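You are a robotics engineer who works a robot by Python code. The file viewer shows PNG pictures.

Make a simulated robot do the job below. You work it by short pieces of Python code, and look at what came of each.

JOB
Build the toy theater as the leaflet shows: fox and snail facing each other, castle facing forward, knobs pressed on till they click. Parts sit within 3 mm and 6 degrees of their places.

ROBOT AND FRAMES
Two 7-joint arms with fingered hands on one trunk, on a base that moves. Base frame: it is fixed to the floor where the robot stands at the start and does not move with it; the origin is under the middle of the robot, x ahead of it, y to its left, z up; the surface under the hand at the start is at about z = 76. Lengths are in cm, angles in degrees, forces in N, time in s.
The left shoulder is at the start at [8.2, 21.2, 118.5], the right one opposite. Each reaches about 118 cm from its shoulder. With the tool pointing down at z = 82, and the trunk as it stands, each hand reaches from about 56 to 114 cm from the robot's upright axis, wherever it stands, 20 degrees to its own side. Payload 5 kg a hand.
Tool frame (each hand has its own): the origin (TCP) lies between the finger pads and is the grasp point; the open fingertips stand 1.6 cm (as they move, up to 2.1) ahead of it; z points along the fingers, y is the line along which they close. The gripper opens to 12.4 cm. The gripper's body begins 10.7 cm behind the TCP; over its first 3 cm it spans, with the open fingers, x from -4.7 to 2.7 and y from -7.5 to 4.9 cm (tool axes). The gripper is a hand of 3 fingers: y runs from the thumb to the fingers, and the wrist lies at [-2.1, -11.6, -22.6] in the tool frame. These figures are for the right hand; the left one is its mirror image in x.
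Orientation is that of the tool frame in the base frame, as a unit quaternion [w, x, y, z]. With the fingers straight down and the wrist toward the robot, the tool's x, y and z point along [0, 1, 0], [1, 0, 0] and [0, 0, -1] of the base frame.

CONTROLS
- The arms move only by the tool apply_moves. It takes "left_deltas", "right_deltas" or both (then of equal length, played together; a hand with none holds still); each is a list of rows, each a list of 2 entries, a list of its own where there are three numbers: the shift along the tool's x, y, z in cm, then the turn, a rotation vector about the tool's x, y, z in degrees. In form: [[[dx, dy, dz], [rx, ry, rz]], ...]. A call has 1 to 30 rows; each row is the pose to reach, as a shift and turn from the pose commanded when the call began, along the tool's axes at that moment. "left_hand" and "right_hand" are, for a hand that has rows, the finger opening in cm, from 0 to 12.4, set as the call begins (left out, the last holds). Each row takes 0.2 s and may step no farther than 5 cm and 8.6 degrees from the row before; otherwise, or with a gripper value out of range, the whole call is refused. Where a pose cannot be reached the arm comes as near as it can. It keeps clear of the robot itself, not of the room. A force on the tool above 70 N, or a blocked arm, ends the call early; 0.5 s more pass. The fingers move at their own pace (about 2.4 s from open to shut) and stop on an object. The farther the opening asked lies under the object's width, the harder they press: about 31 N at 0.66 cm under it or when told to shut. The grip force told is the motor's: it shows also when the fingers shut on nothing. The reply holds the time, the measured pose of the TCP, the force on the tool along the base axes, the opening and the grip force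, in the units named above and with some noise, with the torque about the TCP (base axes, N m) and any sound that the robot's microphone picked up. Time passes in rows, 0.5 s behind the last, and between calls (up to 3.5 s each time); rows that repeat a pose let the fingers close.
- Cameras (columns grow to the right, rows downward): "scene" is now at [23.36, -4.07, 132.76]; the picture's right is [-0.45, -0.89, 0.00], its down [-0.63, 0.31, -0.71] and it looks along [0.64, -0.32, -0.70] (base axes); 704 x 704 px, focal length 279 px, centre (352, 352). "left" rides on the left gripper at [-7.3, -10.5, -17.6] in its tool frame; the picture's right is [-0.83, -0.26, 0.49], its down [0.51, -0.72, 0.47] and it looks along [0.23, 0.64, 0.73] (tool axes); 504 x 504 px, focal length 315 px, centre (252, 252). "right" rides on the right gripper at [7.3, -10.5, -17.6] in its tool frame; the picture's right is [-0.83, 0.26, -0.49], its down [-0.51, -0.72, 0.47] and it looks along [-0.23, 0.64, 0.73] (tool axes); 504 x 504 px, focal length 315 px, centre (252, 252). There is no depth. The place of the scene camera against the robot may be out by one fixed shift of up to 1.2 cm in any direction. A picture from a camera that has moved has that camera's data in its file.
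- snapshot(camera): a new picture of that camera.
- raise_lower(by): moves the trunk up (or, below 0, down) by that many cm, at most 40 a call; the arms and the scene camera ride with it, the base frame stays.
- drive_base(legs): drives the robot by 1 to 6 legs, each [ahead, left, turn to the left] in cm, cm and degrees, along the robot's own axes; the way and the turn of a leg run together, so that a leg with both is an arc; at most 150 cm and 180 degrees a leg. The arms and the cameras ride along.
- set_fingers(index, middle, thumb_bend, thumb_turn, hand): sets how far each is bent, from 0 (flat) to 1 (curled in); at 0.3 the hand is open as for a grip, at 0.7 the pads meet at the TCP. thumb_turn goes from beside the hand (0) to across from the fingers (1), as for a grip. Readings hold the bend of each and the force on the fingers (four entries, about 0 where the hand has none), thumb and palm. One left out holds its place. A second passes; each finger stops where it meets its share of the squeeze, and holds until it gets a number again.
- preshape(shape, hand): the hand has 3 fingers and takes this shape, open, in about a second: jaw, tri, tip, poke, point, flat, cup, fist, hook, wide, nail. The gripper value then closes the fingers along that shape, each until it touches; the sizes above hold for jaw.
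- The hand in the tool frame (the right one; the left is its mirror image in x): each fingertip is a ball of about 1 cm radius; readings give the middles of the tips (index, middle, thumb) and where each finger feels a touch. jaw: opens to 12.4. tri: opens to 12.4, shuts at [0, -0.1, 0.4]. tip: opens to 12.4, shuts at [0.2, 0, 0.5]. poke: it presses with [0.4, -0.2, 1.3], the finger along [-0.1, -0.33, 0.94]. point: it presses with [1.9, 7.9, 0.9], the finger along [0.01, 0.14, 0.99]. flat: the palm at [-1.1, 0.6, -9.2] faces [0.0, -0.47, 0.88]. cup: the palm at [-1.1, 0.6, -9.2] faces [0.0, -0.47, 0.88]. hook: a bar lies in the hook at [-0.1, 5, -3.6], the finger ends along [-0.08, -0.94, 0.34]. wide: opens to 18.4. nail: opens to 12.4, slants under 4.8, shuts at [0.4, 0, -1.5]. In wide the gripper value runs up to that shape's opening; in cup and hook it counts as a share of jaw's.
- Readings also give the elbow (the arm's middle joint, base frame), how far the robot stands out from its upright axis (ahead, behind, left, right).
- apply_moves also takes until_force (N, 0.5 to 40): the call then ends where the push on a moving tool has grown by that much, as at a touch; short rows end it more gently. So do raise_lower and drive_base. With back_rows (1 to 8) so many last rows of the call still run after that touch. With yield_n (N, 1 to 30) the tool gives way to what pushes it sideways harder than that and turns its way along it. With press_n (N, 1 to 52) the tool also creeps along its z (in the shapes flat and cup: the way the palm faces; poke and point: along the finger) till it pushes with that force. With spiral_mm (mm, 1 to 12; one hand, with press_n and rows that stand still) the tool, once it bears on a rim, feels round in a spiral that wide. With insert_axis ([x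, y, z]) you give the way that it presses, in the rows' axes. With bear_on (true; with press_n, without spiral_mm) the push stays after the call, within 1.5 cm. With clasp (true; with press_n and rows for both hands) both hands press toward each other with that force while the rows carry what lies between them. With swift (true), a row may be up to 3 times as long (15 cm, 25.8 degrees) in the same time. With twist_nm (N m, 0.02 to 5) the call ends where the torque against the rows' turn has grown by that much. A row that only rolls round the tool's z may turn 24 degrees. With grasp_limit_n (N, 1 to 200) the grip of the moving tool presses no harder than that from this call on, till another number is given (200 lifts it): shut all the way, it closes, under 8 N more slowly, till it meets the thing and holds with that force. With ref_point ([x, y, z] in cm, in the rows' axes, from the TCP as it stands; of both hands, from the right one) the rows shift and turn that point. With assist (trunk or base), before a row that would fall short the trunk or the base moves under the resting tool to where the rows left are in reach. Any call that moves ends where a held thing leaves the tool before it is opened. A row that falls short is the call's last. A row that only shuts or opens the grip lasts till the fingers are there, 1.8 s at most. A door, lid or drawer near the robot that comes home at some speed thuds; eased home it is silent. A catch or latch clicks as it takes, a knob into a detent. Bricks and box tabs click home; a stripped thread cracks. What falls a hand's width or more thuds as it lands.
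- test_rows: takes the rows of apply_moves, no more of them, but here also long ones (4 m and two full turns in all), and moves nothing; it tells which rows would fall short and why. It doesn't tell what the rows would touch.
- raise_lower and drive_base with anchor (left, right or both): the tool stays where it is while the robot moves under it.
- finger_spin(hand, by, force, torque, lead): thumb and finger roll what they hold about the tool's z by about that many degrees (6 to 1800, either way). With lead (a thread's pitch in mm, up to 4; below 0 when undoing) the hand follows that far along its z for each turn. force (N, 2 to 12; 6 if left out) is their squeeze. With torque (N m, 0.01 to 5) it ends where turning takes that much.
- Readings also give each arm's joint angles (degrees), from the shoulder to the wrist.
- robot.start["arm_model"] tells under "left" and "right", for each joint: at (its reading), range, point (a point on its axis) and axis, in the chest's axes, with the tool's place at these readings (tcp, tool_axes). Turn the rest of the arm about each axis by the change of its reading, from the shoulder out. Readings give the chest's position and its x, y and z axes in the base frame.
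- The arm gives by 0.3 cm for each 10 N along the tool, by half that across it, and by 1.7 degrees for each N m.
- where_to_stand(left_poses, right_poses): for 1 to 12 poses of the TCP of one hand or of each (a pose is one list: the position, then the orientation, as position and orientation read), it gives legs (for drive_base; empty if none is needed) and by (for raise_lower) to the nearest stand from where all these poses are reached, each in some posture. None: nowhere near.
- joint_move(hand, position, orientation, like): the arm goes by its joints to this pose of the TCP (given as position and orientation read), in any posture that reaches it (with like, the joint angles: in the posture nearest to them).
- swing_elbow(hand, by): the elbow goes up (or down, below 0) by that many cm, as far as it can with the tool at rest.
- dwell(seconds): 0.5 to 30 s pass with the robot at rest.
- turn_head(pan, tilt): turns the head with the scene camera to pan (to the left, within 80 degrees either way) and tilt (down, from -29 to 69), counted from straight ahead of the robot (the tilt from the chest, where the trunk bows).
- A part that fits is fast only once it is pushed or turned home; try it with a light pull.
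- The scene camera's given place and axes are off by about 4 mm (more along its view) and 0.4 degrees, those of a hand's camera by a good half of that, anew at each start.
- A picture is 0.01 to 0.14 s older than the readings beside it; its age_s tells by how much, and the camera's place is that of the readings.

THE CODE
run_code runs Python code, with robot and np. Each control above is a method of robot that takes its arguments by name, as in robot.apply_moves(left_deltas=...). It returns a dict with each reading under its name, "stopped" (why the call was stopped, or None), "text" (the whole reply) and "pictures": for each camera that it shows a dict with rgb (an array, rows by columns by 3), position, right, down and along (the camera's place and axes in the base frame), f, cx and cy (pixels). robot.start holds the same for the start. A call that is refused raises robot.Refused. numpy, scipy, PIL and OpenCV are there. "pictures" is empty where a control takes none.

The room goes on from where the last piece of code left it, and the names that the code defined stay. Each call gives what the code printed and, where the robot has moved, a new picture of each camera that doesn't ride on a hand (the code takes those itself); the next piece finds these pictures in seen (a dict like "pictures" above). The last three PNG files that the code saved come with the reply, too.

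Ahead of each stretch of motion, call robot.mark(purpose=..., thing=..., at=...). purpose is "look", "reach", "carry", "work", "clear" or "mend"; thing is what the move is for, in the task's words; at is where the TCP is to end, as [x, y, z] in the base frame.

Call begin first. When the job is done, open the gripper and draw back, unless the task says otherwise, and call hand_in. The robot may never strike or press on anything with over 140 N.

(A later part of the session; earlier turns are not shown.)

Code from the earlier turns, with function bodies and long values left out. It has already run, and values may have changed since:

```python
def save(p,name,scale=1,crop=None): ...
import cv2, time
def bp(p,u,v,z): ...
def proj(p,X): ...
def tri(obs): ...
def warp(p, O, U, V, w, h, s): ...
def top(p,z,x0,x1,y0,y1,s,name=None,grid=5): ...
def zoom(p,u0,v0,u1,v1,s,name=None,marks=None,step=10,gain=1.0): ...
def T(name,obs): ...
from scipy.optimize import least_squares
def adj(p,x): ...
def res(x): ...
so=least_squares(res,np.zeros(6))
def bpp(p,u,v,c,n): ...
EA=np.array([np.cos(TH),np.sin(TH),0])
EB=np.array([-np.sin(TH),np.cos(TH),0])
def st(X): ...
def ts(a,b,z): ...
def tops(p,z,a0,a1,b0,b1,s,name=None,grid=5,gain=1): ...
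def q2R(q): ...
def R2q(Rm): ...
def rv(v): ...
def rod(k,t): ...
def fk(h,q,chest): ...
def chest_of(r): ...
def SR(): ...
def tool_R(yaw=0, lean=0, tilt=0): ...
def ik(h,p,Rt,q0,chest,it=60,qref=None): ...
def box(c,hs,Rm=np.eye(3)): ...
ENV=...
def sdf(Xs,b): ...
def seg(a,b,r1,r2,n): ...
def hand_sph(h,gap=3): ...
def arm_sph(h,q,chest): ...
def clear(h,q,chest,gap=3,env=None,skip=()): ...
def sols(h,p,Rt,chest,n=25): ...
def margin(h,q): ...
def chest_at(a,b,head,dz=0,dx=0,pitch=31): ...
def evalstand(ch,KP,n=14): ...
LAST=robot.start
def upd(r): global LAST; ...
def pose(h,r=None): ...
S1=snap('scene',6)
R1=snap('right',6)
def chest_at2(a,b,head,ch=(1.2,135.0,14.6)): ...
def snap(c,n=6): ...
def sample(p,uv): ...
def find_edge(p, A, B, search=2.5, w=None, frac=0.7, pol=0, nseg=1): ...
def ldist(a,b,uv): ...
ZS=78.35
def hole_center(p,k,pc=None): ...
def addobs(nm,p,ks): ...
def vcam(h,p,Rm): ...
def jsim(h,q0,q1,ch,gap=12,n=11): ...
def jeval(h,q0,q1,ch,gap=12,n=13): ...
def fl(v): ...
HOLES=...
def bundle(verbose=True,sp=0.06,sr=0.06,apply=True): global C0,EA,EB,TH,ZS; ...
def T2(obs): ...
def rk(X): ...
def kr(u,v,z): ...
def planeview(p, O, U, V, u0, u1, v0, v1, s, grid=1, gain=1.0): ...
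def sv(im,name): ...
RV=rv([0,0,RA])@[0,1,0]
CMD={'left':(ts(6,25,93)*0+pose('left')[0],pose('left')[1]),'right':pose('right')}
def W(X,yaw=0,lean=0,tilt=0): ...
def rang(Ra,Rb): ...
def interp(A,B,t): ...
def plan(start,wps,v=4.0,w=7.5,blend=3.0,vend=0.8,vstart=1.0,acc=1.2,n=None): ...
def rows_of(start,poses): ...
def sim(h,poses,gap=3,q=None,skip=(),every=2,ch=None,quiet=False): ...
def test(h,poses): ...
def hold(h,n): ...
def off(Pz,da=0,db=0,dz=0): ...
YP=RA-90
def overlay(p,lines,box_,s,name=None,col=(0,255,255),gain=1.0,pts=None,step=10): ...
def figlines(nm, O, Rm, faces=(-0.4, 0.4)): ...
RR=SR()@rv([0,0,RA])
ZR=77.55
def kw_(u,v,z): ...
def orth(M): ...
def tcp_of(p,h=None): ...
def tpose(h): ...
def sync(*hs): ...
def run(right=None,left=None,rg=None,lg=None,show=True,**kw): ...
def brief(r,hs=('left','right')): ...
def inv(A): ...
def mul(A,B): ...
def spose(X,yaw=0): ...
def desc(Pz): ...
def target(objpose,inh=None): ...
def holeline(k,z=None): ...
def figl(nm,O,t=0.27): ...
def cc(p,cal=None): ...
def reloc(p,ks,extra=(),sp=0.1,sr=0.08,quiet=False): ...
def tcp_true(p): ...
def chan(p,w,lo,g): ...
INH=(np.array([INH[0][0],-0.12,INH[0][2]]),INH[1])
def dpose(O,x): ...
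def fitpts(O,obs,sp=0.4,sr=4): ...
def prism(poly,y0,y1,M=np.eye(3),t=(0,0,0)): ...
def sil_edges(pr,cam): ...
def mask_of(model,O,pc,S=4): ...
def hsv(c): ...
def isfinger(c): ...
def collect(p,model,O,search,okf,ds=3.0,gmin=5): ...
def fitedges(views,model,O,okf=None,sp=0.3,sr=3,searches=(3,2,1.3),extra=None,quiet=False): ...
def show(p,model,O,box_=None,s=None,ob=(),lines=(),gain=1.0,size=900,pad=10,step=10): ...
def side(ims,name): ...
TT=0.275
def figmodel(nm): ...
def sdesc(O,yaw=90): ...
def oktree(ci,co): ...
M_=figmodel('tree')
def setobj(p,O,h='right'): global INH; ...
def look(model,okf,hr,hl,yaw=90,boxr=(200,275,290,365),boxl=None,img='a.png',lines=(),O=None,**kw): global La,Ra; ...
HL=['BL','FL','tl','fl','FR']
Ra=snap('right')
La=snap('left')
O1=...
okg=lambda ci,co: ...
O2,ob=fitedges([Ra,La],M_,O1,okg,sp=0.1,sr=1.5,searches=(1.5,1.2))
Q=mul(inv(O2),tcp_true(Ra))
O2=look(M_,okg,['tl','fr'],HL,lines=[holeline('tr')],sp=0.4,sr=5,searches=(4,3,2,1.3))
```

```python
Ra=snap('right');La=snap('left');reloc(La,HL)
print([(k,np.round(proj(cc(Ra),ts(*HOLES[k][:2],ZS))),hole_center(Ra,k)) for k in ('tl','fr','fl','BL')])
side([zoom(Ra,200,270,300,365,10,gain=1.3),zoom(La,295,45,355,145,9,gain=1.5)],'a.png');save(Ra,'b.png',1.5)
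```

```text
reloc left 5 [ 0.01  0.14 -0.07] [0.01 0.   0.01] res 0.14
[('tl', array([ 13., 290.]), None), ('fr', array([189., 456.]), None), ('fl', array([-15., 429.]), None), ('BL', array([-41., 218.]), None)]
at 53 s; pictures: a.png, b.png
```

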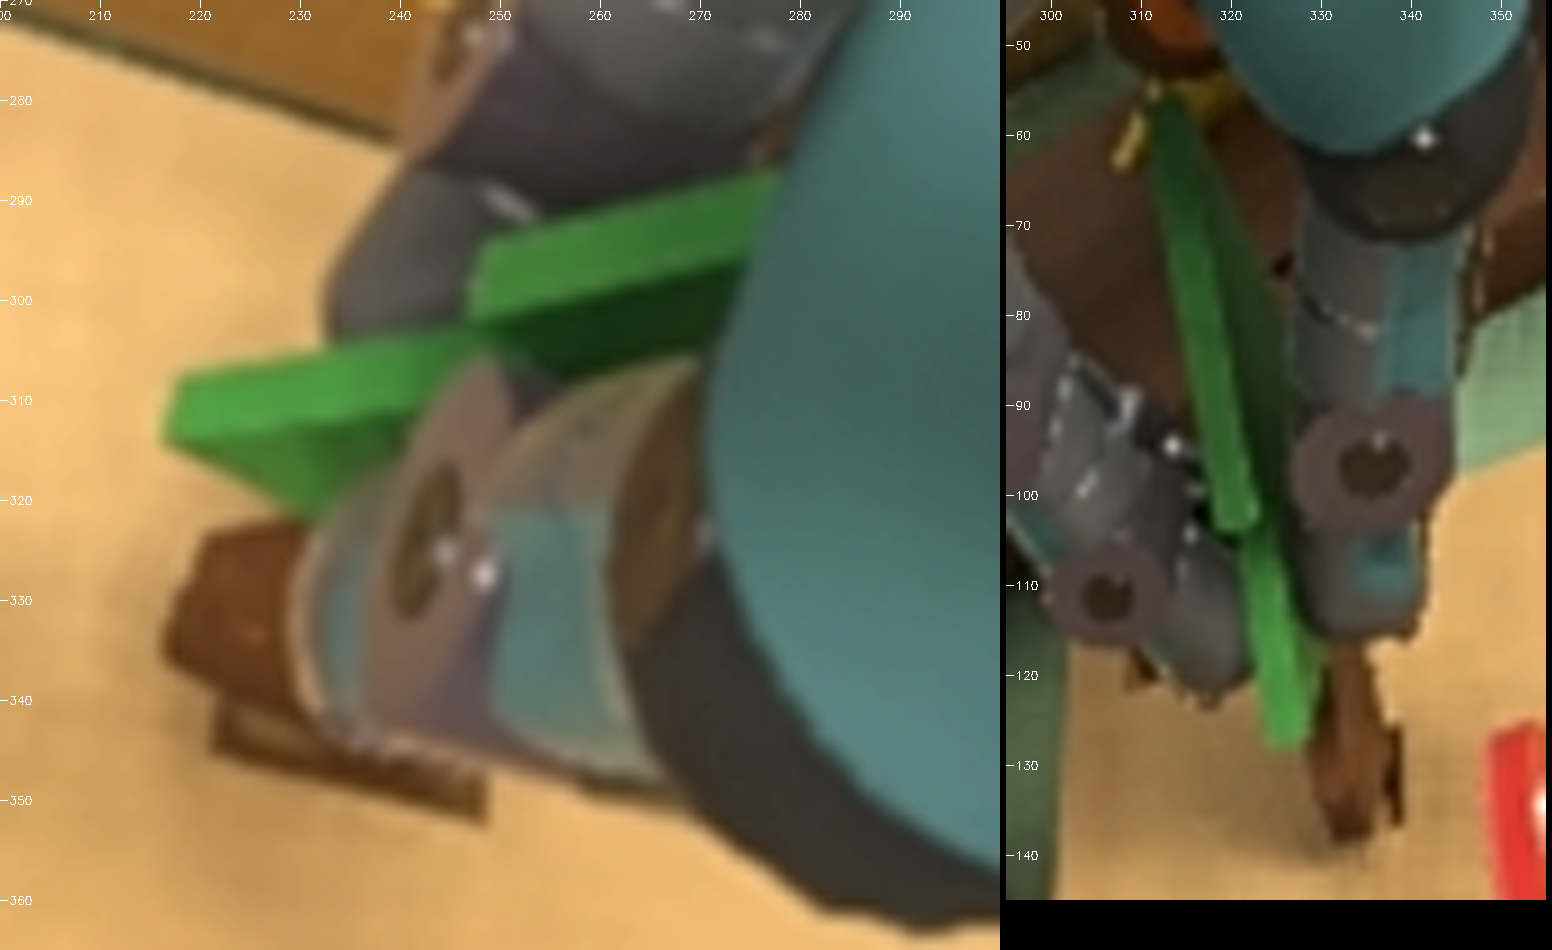

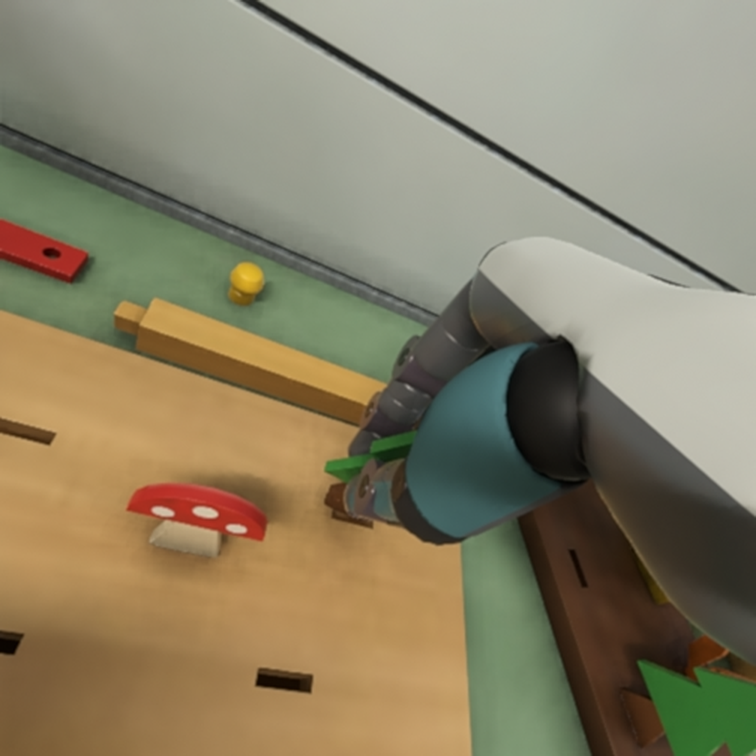

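```python
def hole_center(p,k,pc=None):
    pc=pc or cc(p); a,b,ha,hb=HOLES[k]; mg=0.7; s=30
    cuv=proj(pc,np.array([ts(a+i*(ha+.25),b+j*(hb+.25),ZS) for i in(-1,1) for j in(-1,1)]))
    if cuv.min()<1 or cuv.max()>p['rgb'].shape[0]-1: return None
    q=dict(pc); q['rgb']=p['rgb']
    im=warp(q,ts(a-ha-mg,b-hb-mg,ZS),EB,EA,2*(hb+mg),2*(ha+mg),s).astype(float).sum(2)
    bg=np.median(np.r_[im[:3].ravel(),im[-3:].ravel(),im[:,:3].ravel(),im[:,-3:].ravel()])
    m=(im<0.72*bg).astype(np.uint8); n,lab,stt,cen=cv2.connectedComponentsWithStats(m)
    if n<2: return None
    i=1+np.argmax(stt[1:,4]); m=lab==i
    ra=np.where(m.sum(1)>0.5*m.sum(1).max())[0]; rb=np.where(m.sum(0)>0.5*m.sum(0).max())[0]
    c=np.array([a-ha-mg+(ra[0]+ra[-1])/2/s,b-hb-mg+(rb[0]+rb[-1])/2/s]); sz=np.array([len(ra),len(rb)])/s
    if abs(sz[0]-2*ha)>0.25 or abs(sz[1]-2*hb)>0.3: return None
    for srch in (1.2,1.0):
        cs=[(c[0]+ha,c[1]+hb),(c[0]+ha,c[1]-hb),(c[0]-ha,c[1]-hb),(c[0]-ha,c[1]+hb)]
        uv=[proj(pc,ts(x,y,ZS)) for x,y in cs]; e=[]
        for i in range(4):
            o=find_edge(p,uv[i],uv[(i+1)%4],srch,pol=-1,frac=0.5)
            e.append(st(bp(pc,*o[0][0],ZS)) if o and o[0][1]>5 else None)
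        if e[0] is not None and e[2] is not None: c[0]=(e[0][0]+e[2][0])/2
        if e[1] is not None and e[3] is not None: c[1]=(e[1][1]+e[3][1])/2
    return proj(pc,ts(c[0],c[1],ZS)),c,sz
def reloc(p,ks,extra=(),sp=0.1,sr=0.08,quiet=False):
    p.pop('adj',None); pc=cc(p); o=[(k,hole_center(p,k)) for k in ks]; names=[k for k,v in o if v is not None]; o=[(ts(*HOLES[k][:2],ZS),v[0]) for k,v in o if v is not None]+list(extra)
    if not o: print('reloc',p['cam'],'no holes'); return
    def res(x): 
        q=adj(pc,x); return np.r_[np.ravel([(proj(q,X)-uv)/0.2 for X,uv in o]),x/[sp,sp,sp,sr,sr,sr]]
    so=least_squares(res,np.zeros(6)); p['adj']=so.x
    if not quiet: print('reloc',p['cam'],names,SR().T@so.x[:3],SR().T@so.x[3:],'res',np.round(np.abs(so.fun[:-6]).max()*0.2,2))
reloc(Ra,['tl','fr']);reloc(La,HL)
O1=fitpts(mul(tcp_true(Ra),INH),[(Ra,(2.7,TT,2),(216,314)),(Ra,(2.7,-TT,2),(217.8,307.4)),(Ra,(1.98,TT,5.2),(246.6,301.5)),(Ra,(1.98,-TT,5.2),(248.2,294.2)),(Ra,(1.52,-TT,0),(220.6,323.4)),(Ra,(1.15,TT,-1.25),(216,335.7)),(La,(0,-TT,10.45),(310.3,56.5)),(La,(1.98,-TT,5.2),(318.2,104.5)),(La,(2.7,-TT,2),(324,128.5)),(La,(2.7,TT,2),(328.6,127.5))],sp=1,sr=10)
O2,ob=fitedges([Ra,La],M_,O1,okg,sp=0.1,sr=1.5,searches=(1.5,1.2)); print(sdesc(O2),'tab',st(O2[0]+O2[1]@[0,0,-1.25]))
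side([show(Ra,M_,O2,(205,275,290,360),9,ob,[holeline('tr')],gain=1.3),show(La,M_,O2,None,8,ob,[holeline('tr')],gain=1.3)],'a.png')
Q=mul(inv(O2),tcp_true(Ra)); print('tips in tree frame',np.array(LAST['right_fingertips'])@Q[1].T+Q[0])
```

```text
reloc right ['fr'] [-0.12  0.01 -0.02] [ 0.    0.03 -0.01] res 0.03
reloc left ['BL', 'FL', 'tl', 'fl', 'FR'] [ 0.01  0.14 -0.07] [0.01 0.   0.01] res 0.14
pts res [-0.2 -0.   0.2 -0.1 -0.3  0.3  0.   0.4 -0.  -0.4  0.   0.3 -0.7 -0.3  0.3  0.1 -0.  -0.2 -0.7  0.1]
fit n [24, 30] rms px 0.17 moved [-0.03  0.05  0.03  0.05  0.65 -0.62] sd [0.03 0.04 0.03 0.32 0.41 0.81]
(array([ 4.3 , -7.37, 80.26]), array([ 2.58, -3.43, -9.3 ])) tab [ 4.38 -7.32 79.01]
tips in tree frame [[ 1.31 -0.83  3.56]
 [-0.91 -0.93  3.44]
 [ 0.71  1.15  3.58]]
at 53 s; pictures: a.png
```

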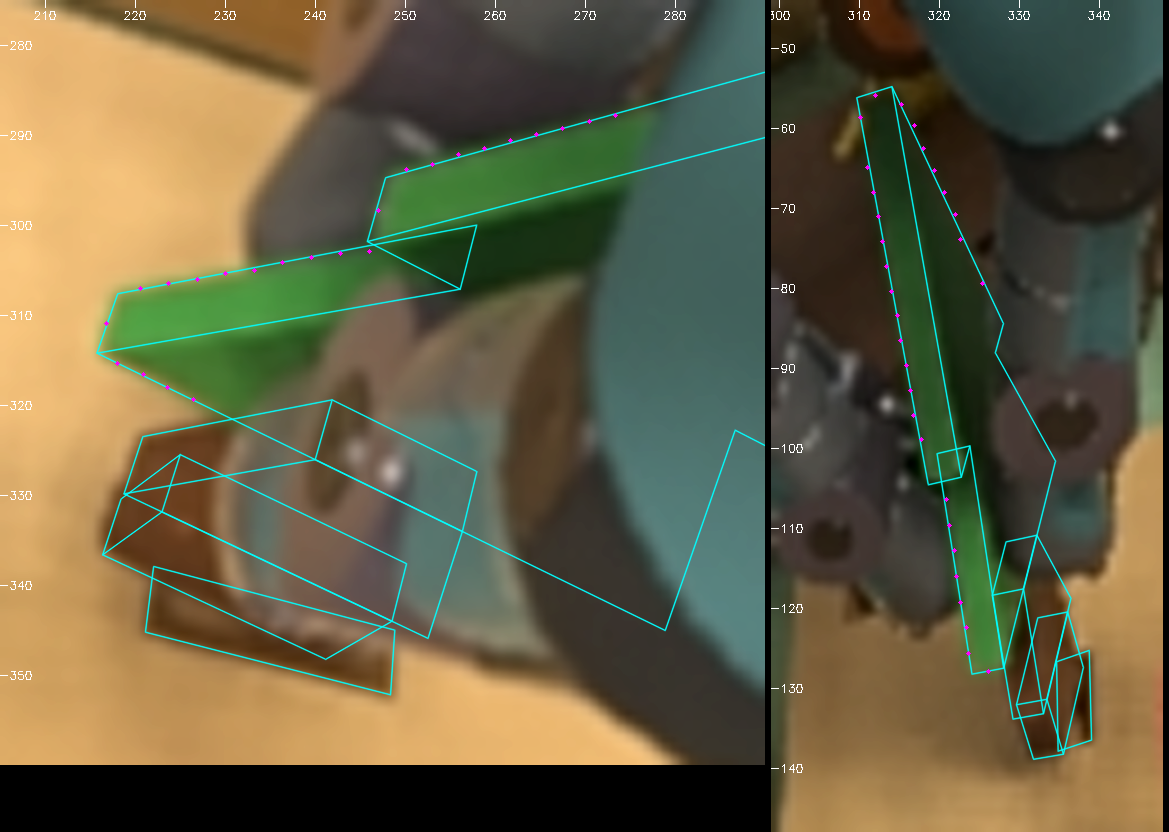

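```python
setobj(Ra,O2)
r=run(right=plan(CMD['right'],[target(spose((4.2,-8,ZS+1.58),90))],v=1,w=3,vend=0.2,vstart=0.5,n=4))
O2=look(M_,okg,['tl','fr'],HL,lines=[holeline('tr')],sp=0.15,sr=2,searches=(2.5,1.5,1.2))
```

```text
right at [ 4.17 -7.38 84.35] err [0.16 0.01 0.13] rot [0.14 0.01 0.01]
t 53.8 stopped: None
  right F [1.08 0.21 0.1 ] T [0.01 0.04 0.03] gap 0.0 grip 10.1 [8.3, 2.4, 0.1, 0.0, 11.0, 0.0] tips [[0.74, 0.99, 0.48], [-1.48, 1.17, 0.57], [0.07, -0.96, 0.44]] touch [[0.76, 0.3, 0.57], [-1.55, 0.41, 0.49], [0.1, -0.31, 0.48]]
     q [87.3, 33.0, -99.6, 91.4, 35.2, -59.4, 81.2] [(4.5, 'stage'), (9.7, 'sky')]
reloc right ['fr'] [-0.07 -0.05  0.  ] [-0.01  0.02 -0.01] res 0.02
reloc left ['BL', 'FL', 'tl', 'fl', 'FR'] [-0.    0.12 -0.08] [ 0.02 -0.    0.02] res 0.12
expected (array([ 4.28, -8.03, 80.33]), array([ 0.12,  0.03, -0.  ]))
fit n [24, 33] rms px 0.18 moved [ 0.02  0.04  0.03  0.37 -0.65 -0.  ] sd [0.04 0.04 0.03 0.32 0.41 0.68]
measured (array([ 4.25, -8.01, 80.37]), array([ 0.78,  0.4 , -0.  ])) tab [ 4.24 -7.99 79.12]
at 54 s; pictures: scene, a.png
```

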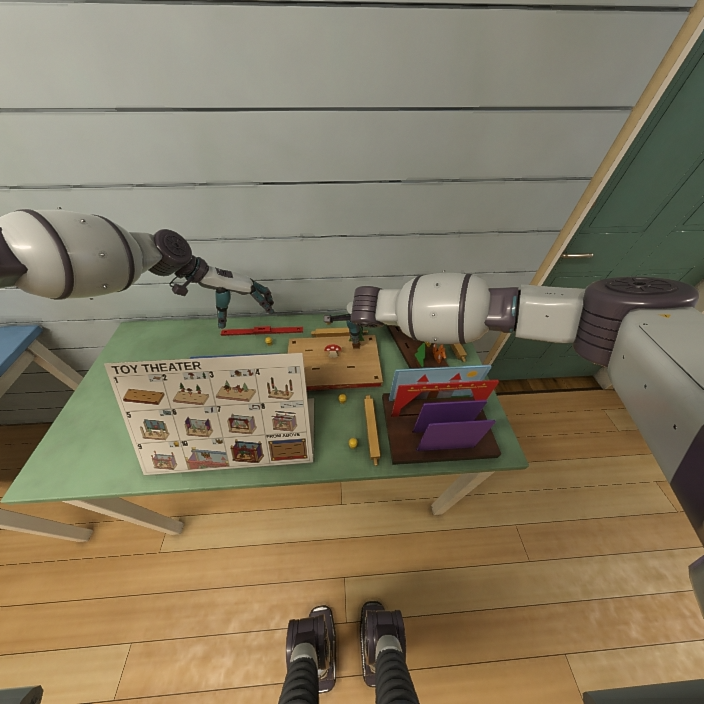

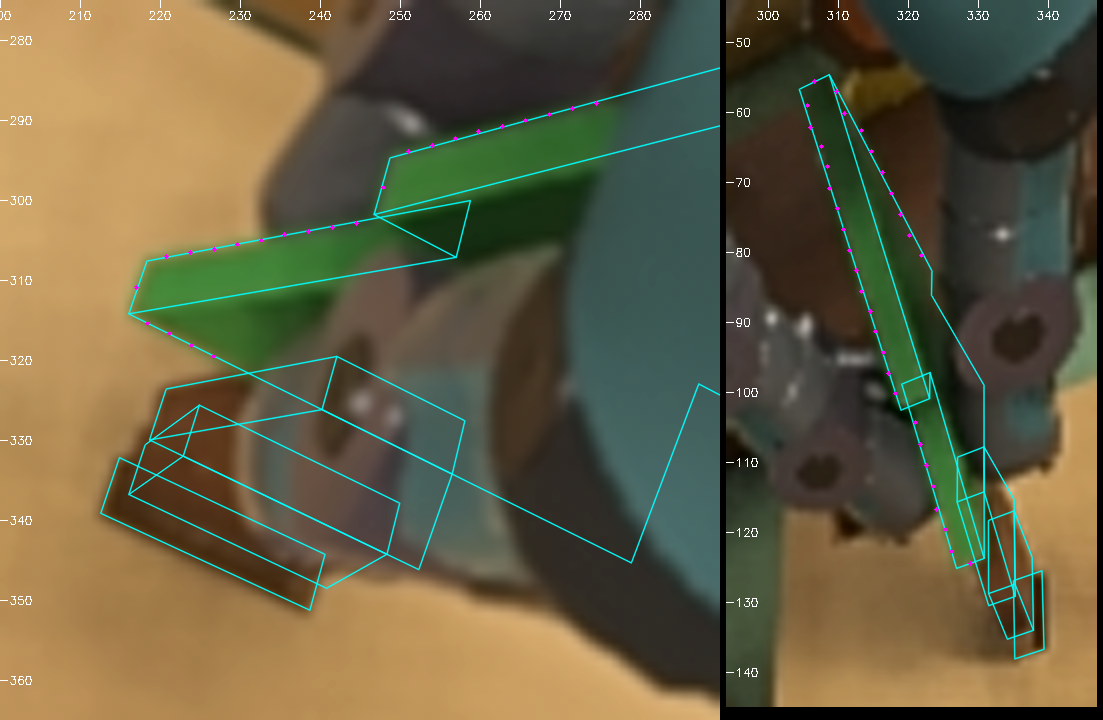

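```python
def insert(O,a,b,depth=1.25,f=3,h='right',yaw=90,zs=None):
    zs=zs or ZS; z0=O[0][2]
    zl=[z for z in np.arange(z0-0.15,zs+depth-0.3,-0.2)]; zl+=list(np.linspace(zl[-1],zs-0.35,5)[1:])
    return run(**{h:[target(spose((a,b,z),yaw)) for z in zl]},until_force=f)
setobj(Ra,O2)
r=insert(O2,4.19,-8)
O2=look(M_,okg,['tl','fr'],HL,lines=[holeline('tr')],sp=0.15,sr=2,searches=(2.5,1.5,1.2))
```

```text
right at [ 4.03 -7.28 82.55] err [0.02 0.09 0.29] rot [ 0.17  0.01 -0.04]
t 56.1 stopped: stopped in row 8 (right hand): the force on the tool changed by as much as was asked; the commanded pose now lies on the row's line, as far along as the tool got
  * stopped in row 8 (right hand) the force on the tool changed by as much as was asked; the commanded pose now lies on the row's line, as far along as the tool got
  right F [ 0.12 -0.07  1.8 ] T [ 0.01 -0.02  0.  ] gap 0.0 grip 9.5 [8.2, 2.6, 0.0, 0.1, 10.6, 0.0] tips [[0.78, 0.9, 0.48], [-1.48, 1.17, 0.57], [0.04, -1.03, 0.39]] touch [[0.76, 0.36, 0.47], [-1.56, 0.38, 0.49], [0.08, -0.3, 0.33]]
     q [85.8, 32.2, -99.6, 90.3, 33.1, -59.4, 81.8] [(2.8, 'stage'), (8.4, 'sky')]
reloc right ['fr'] [-0.04 -0.06  0.01] [-0.02  0.01 -0.  ] res 0.01
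reloc left ['BL', 'FL', 'tl', 'fl', 'FR'] [ 0.01  0.13 -0.09] [ 0.02 -0.    0.02] res 0.15
expected (array([ 4.16, -7.97, 78.58]), array([ 0.15,  0.02, -0.05]))
fit n [24, 31] rms px 0.19 moved [-0.11  0.01  0.07 -0.22  1.12  0.81] sd [0.04 0.04 0.03 0.31 0.42 0.64]
measured (array([ 4.15, -8.08, 78.66]), array([-0.97, -0.2 ,  0.76])) tab [ 4.16 -8.1  77.41]
at 56 s; pictures: scene, a.png
```

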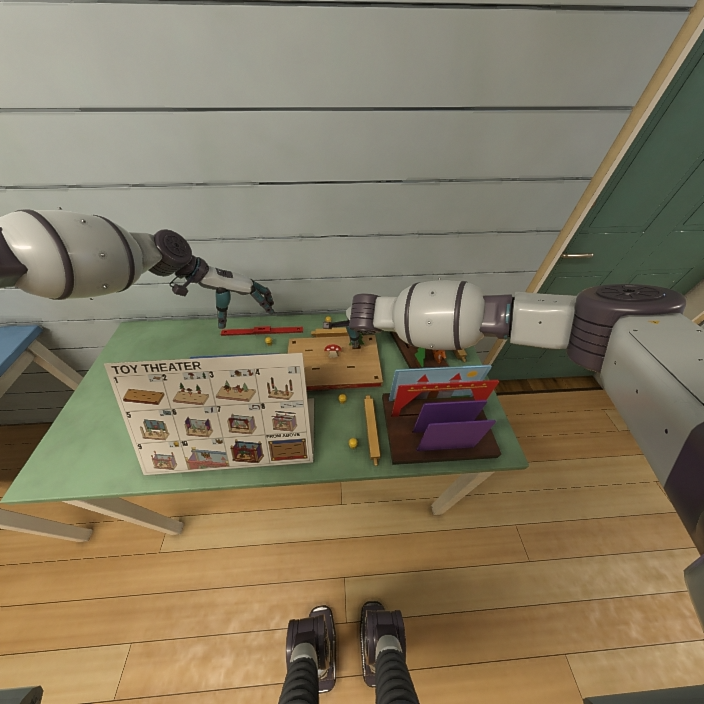

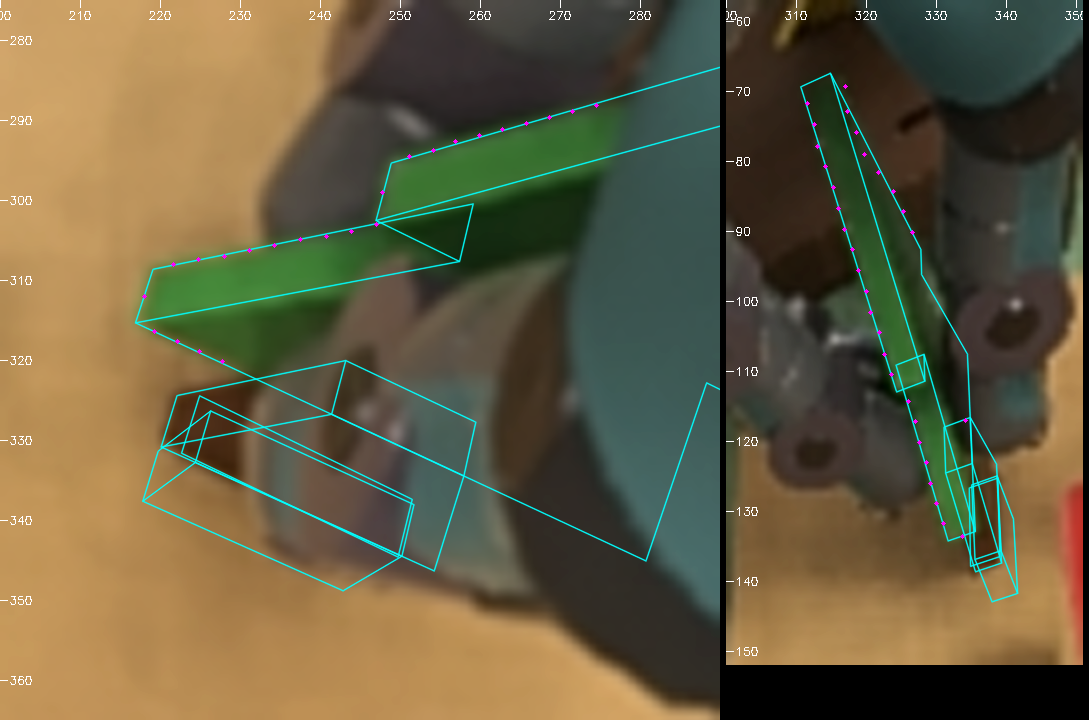

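```python
sync('right');A=CMD['right']
GT=kr(-8.4+0.25,3.49,ZR+3.4+0.45)
ps=[A,A]+plan(A,[off(A,dz=10.5),W(GT+[0,0,11.5],YP),W(GT,YP)],blend=[2.5,2.5],vstart=0.5,vend=0.5)
sim('right',ps,3,quiet=True)
robot.mark(purpose='reach',thing='tree',at=fl(ts(*GT)))
r=run(right=ps,rg=3.0)
Rb=snap('right');Lb=snap('left');reloc(Lb,HL)
Ot=(kw_(-8.4,3.52,ZR+0.05),RR)
Q=mul(inv(Ot),tcp_of(Rb)); print('tips in tree frame',np.array(LAST['right_fingertips'])@Q[1].T+Q[0])
side([show(Rb,M_,Ot,(200,270,300,370),7,gain=1.3),show(Lb,M_,Ot,(290,0,420,150),5,lines=figl('tree',spose((4.2,-8,ZS),90)),gain=1.3)],'a.png')
```

```text
sim right 21 rows hand (2.7, 'frack', 20) arm (6.2, 'sky', 20) err 0.01 margin 9 q [ 80.  39. -92.  90.  43. -99. 134.]
right at [ -2.6  -27.77  81.34] err [ 0.06 -0.21 -0.06] rot [-0.02 -0.1   0.16]
t 62.1 stopped: None
  right F [ 0.58 -0.56  0.9 ] T [ 0.02 -0.   -0.04] gap 3.1 grip 0.1 [0.1, 0.0, 0.1, 0.0, 0.1, 0.0] tips [[0.85, 2.51, 0.48], [-1.53, 2.48, 0.54], [0.05, -2.63, 0.27]] touch None
     q [80.0, 39.1, -91.9, 90.4, 42.8, -98.6, 133.6] [(2.7, 'frack'), (6.1, 'sky')]
reloc left ['BL', 'FL', 'tl', 'fl', 'FR'] [ 0.01  0.12 -0.08] [ 0.02 -0.    0.01] res 0.13
tips in tree frame [[ 1.12 -2.76  3.27]
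 [-1.26 -2.73  3.2 ]
 [ 0.31  2.38  3.47]]
at 62 s; pictures: scene, a.png
```

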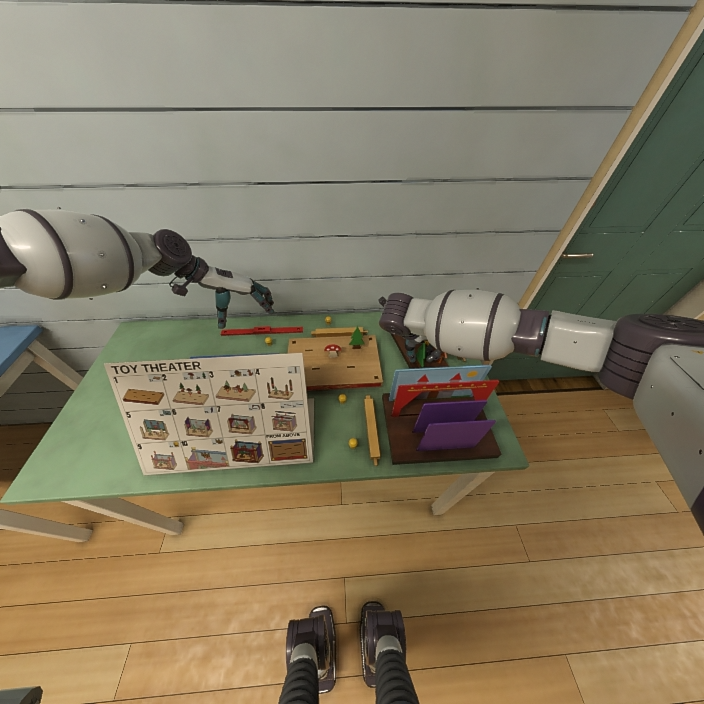

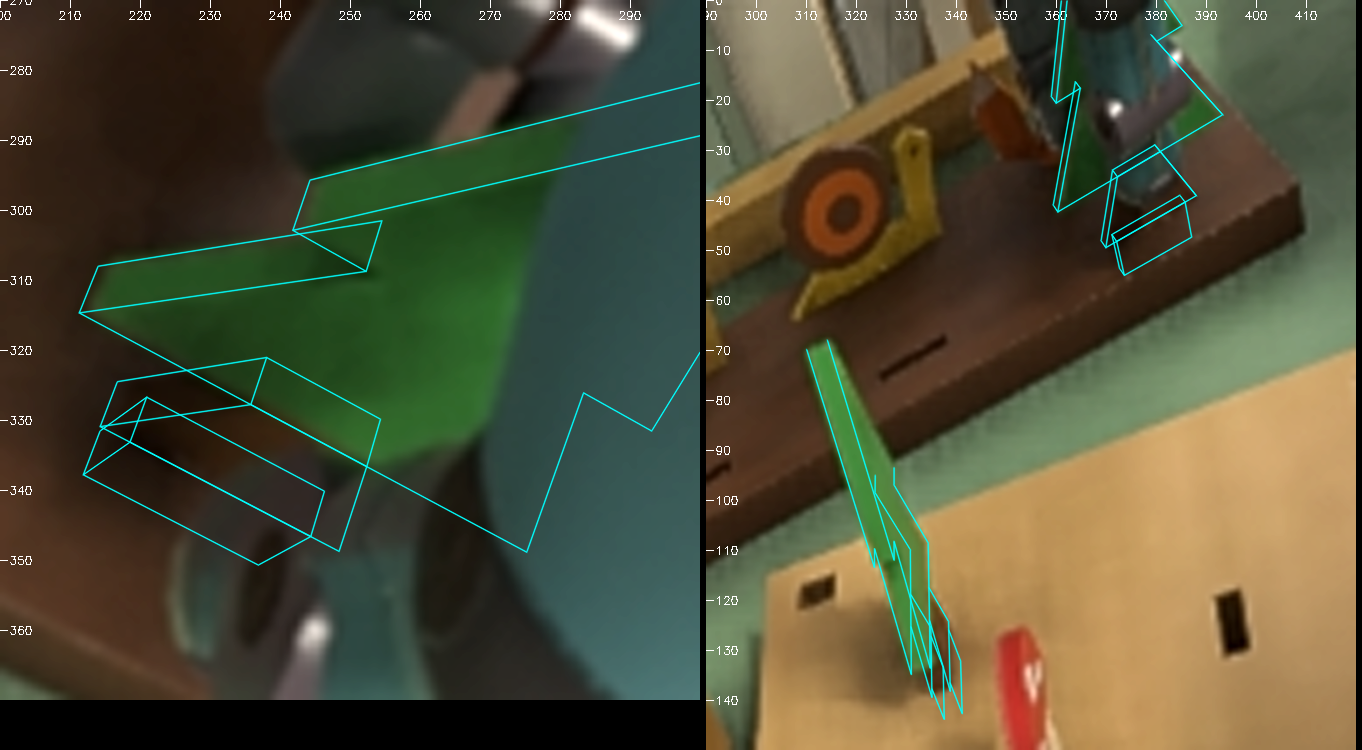

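```python
A=CMD['right']; B=off(A,*(RV*0.12))
r=run(right=[B,B],rg=0,grasp_limit_n=10)
INH=mul(inv(CMD['right']),Ot); print(INH[0])
A=CMD['right']; hv=target(spose((4.2,8,ZS+1.9),90))
ps=plan(A,[off(A,dz=7),W((0.5,-13,94),-35),off(hv,-0.5,-1,9),hv],blend=[3,5,3.5],vstart=0.5,vend=0.4)
sim('right',ps,0.5,quiet=True)
robot.mark(purpose='carry',thing='tree',at=fl(target(spose((4.2,8,ZS),90))[0]))
r=run(right=ps)
HL2=['BL','FL','fl','FR','fr']
O2=look(M_,okg,['BL','fl'],HL2,lines=[holeline('tl')],sp=0.25,sr=3,searches=(4,3,2,1.3))
```

```text
right at [ -2.58 -27.47  81.39] err [0.05 0.18 0.05] rot [ 0.04 -0.04  0.05]
t 63.0 stopped: None
  right F [ 0.57 -0.88 -0.2 ] T [-0.01 -0.02  0.  ] gap 1.24 grip 0.0 [0.1, 0.1, 0.0, 0.0, 0.0, 0.1] tips [[0.76, 1.35, 0.48], [-1.47, 1.32, 0.42], [-0.04, -1.82, 0.23]] touch None
     q [80.0, 39.0, -91.9, 90.3, 42.8, -98.6, 133.6] [(2.6, 'frack'), (6.1, 'sky')]
[-0.36  0.04  3.79]
sim right 18 rows hand (3.8, 'frack', 0) arm (1.6, 'leaflet', 17) err 0.01 margin 12 q [ 87.  17. -99.  83.  36. -65.  83.]
right at [ 4.31  8.08 84.49] err [ 0.15 -0.28  0.17] rot [-0.11  0.22 -0.22]
t 67.4 stopped: None
  right F [-0.86 -0.25 -0.8 ] T [ 0.02 -0.02  0.  ] gap 0.17 grip 10.1 [6.0, 2.8, 0.1, 0.0, 8.9, 0.1] tips [[0.94, 0.74, 0.42], [-1.64, 0.8, 0.5], [0.0, -1.51, 0.31]] touch [[0.74, -0.06, 0.4], [-1.54, 0.04, 0.36], [-0.05, -0.57, 0.41]]
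     q [86.5, 16.9, -98.5, 82.1, 36.2, -64.9, 82.5] [(4.3, 'stage'), (1.8, 'leaflet')]
reloc right ['BL', 'fl'] [-0.14  0.1  -0.14] [ 0.03  0.05 -0.  ] res 0.05
reloc left ['BL', 'FL', 'fl', 'FR', 'fr'] [ 0.01  0.13 -0.08] [0.02 0.01 0.02] res 0.16
expected (array([ 4.17,  7.83, 80.54]), array([-0.08,  0.27, -0.22]))
fit n [27, 24] rms px 0.2 moved [-0.17  0.33  0.15  3.37  0.26  2.04] sd [0.03 0.03 0.03 0.24 0.37 0.62]
measured (array([ 3.84,  7.66, 80.69]), array([-0.33,  3.64,  1.82])) tab [ 3.76  7.65 79.44]
at 67 s; pictures: scene, a.png
```

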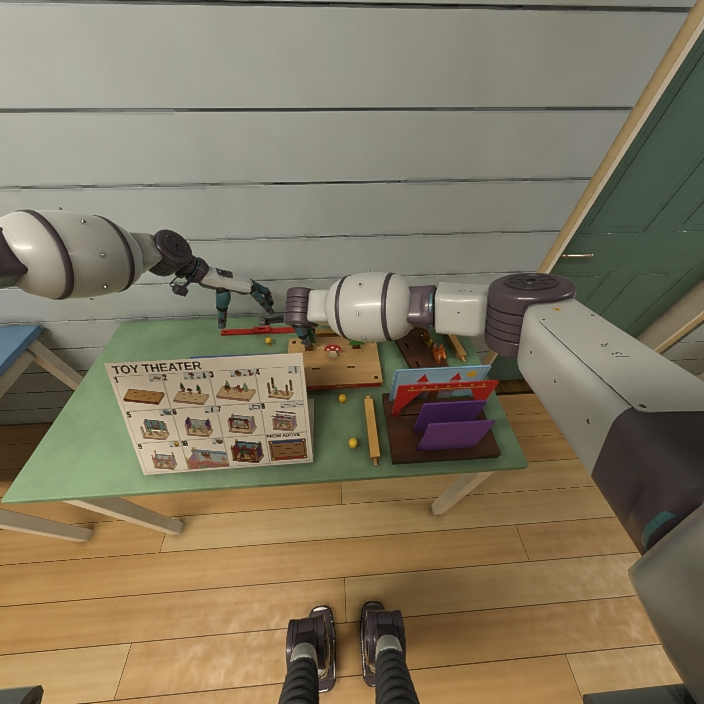

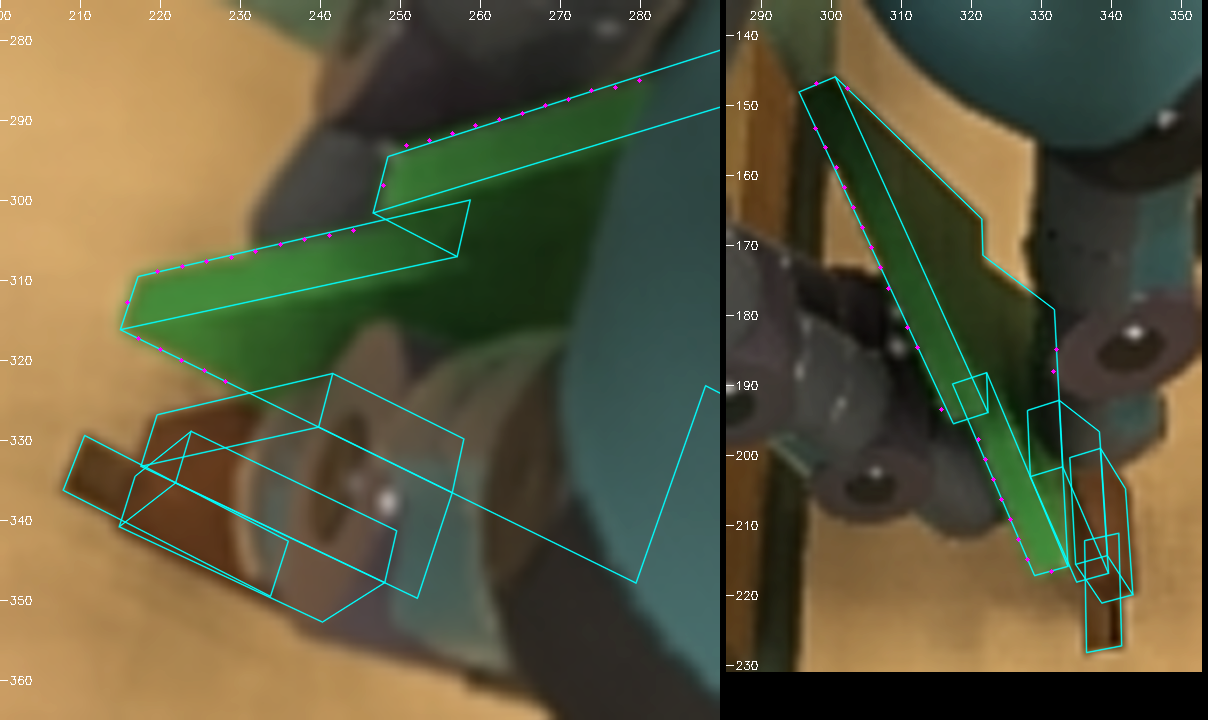

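```python
setobj(Ra,O2); ch=chest_of(LAST); q=np.array(LAST['right_joint angles'])
fin=target((ts(4.2,8,ZS),SR()@rv([0,1,0])@rv([0,0,90])))
def swing(h,q,P_,ch,dz):
    z0=fk(h,q,ch)[2][3][2]
    for i in range(200):
        pc,Rc,pts,axs=fk(h,q,ch); J=np.r_[np.cross(axs,pc-pts).T,20*axs.T]; nv=np.linalg.svd(J)[2][-1]
        g=fk(h,q+nv,ch)[2][3][2]-pts[3][2]; d=z0+dz-pts[3][2]
        if abs(d)<0.3: break
        q,e=ik(h,P_[0],P_[1],q+nv*np.clip(d/g,-3,3),ch)
    return q
q1,e=ik('right',*fin,q,ch)
for dz in (0,6,12,18):
    q2=swing('right',q1,fin,ch,dz); A_=arm_sph('right',q2,ch); d=sdf(st(A_[:,:3]),ENV['leaflet'])-A_[:,3]
    print(dz,np.round(q2),clear('right',q2,ch,0.5),np.round(d[:8],1),st(fk('right',q2,ch)[2][3]))
Sx=snap('scene');print(st(tri([(cc(R1),54.7,93.5),(adj(S1,so.x),309.5,330)])[0]))
zoom(Sx,260,260,420,400,6,'a.png'); save(La,'b.png',1.5)
```

```text
0 [ 85.  16. -99.  81.  31. -65.  87.] [(2.4, 'stage'), (0.3, 'leaflet')] [ 0.3  3.3  6.6  3.3  5.6  8.3 11.8 22.1] [-26.16 -31.5  118.1 ]
6 [  93.   14. -112.   81.   38.  -60.   96.] [(2.4, 'stage'), (0.3, 'leaflet')] [ 0.3  3.3  6.6  3.8  6.3  9.1 12.6 22.9] [-24.03 -29.76 124.1 ]
12 [ 102.    9. -126.   81.   43.  -53.  105.] [(2.4, 'stage'), (0.4, 'leaflet')] [ 0.4  3.3  6.5  4.3  6.9  9.7 13.2 23.6] [-22.64 -26.43 130.09]
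18 [ 110.    2. -139.   81.   49.  -45.  115.] [(2.4, 'stage'), (0.6, 'leaflet')] [ 0.6  3.3  6.4  4.6  7.4 10.2 13.7 24.1] [-22.24 -21.1  135.93]
[-17.34   5.77 102.59]
at 67 s; pictures: a.png, b.png
```

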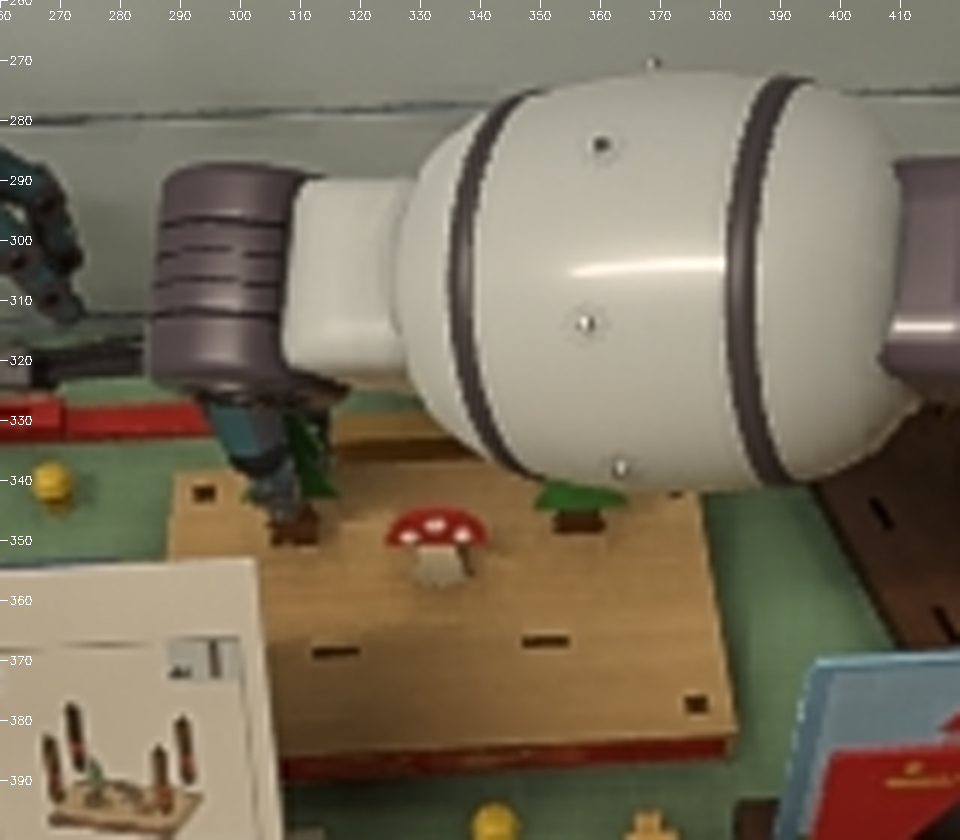

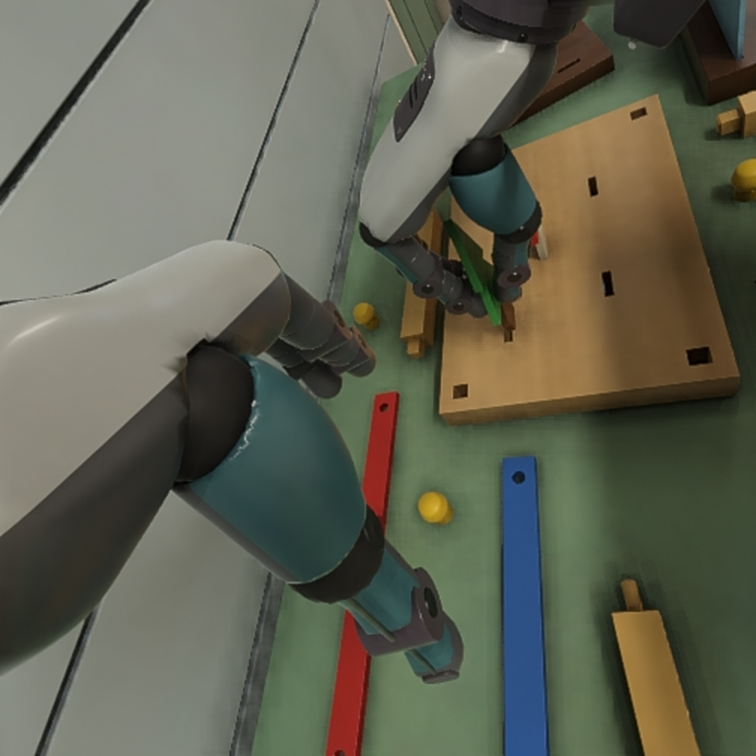

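```python
def arm_sph(h,q,chest):
    p,Rm,pts,axs=fk(h,q,chest); w=pts[5]; e=pts[3]; f=pts[4]; d=(w-f)/np.linalg.norm(w-f)
    return np.vstack([seg(w-axs[5]*3.0,w+axs[5]*3.0,4.0,4.0,3),seg(w-d*5,w-d*9,4.5,4.8,2),seg(w-d*15.5,w-d*19.5,7.2,7.2,2),seg(f,e,6,7.5,3),seg(e,pts[2],7,7,5)])
def hand_sph(h,gap=3):
    g=gap/2+1
    S=[seg([0,-g,0.4],[0,-g*0.8-1.0,-2],1.05,1.35,3),seg([0,-g*0.8-1.0,-2],[0,-2.6-g*0.3,-5.3],1.3,1.5,3),seg([0,-2.7-g*0.2,-7],[-0.3,-2.6,-10],2.2,2.0,3),
       seg([0.85,g,0.45],[0.85,g*0.8+2.5,-1.5],1.0,1.15,3),seg([0.85,g*0.8+2.5,-1.5],[0.85,4.6,-6.3],1.15,1.3,4),
       seg([-1.6,g,0.5],[-1.6,g*0.8+2.5,-1.5],1.0,1.15,3),seg([-1.6,g*0.8+2.5,-1.5],[-1.6,4.6,-6.3],1.15,1.3,4),
       seg([-0.4,3,-8.3],[-1.2,-3.5,-13],2.7,3.0,5),seg([-1.2,-3.5,-13],[-2.1,-8.3,-18.2],3.3,3.8,3),seg([0,-8,-17],[7.3,-10.5,-17.8],1.2,1.2,5),np.array([[7.5,-11.2,-18.4,2.3]])]
    S=np.vstack(S)
    if h=='left': S[:,0]*=-1
    return S
def drawsph(p,box_,s,state=None):
    state=state or LAST; im=zoom(p,*box_,s,step=20); pc=cc(p) if 'cam' in p else p
    for h in ('left','right'):
        if p.get('cam')==h: continue
        q=state[h+'_joint angles']; ch=chest_of(state); pp,Rm,_,_=fk(h,q,ch); H=hand_sph(h,state[h+'_finger_gap']); H=np.c_[H[:,:3]@Rm.T+pp,H[:,3]]
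        for S in np.vstack([H,arm_sph(h,q,ch)]):
            d=S[:3]-pc['position']; 
            if d@pc['along']<S[3]+3: continue
            n=d/np.linalg.norm(d); u=np.cross(n,[0,0,1.]);u/=np.linalg.norm(u);v=np.cross(n,u); t=np.linspace(0,2*np.pi,24)[:,None]
            uv=(proj(pc,S[:3]+S[3]*(u*np.cos(t)+v*np.sin(t)))-box_[:2])*s
            cv2.polylines(im,[np.round(np.clip(uv,-5000,5000)).astype(np.int32)],False,(0,255,255),1,cv2.LINE_AA)
    return im
Sxc=adj(Sx,so.x); Sxc.pop('cam')
sv(drawsph(Sxc,(140,240,440,380),4),'a.png'); sv(drawsph(La,(200,0,504,260),3),'b.png')
print(clear('right',q1,ch,0.5))
```

```text
[(2.4, 'stage'), (2.0, 'leaflet')]
at 67 s; pictures: a.png, b.png
```

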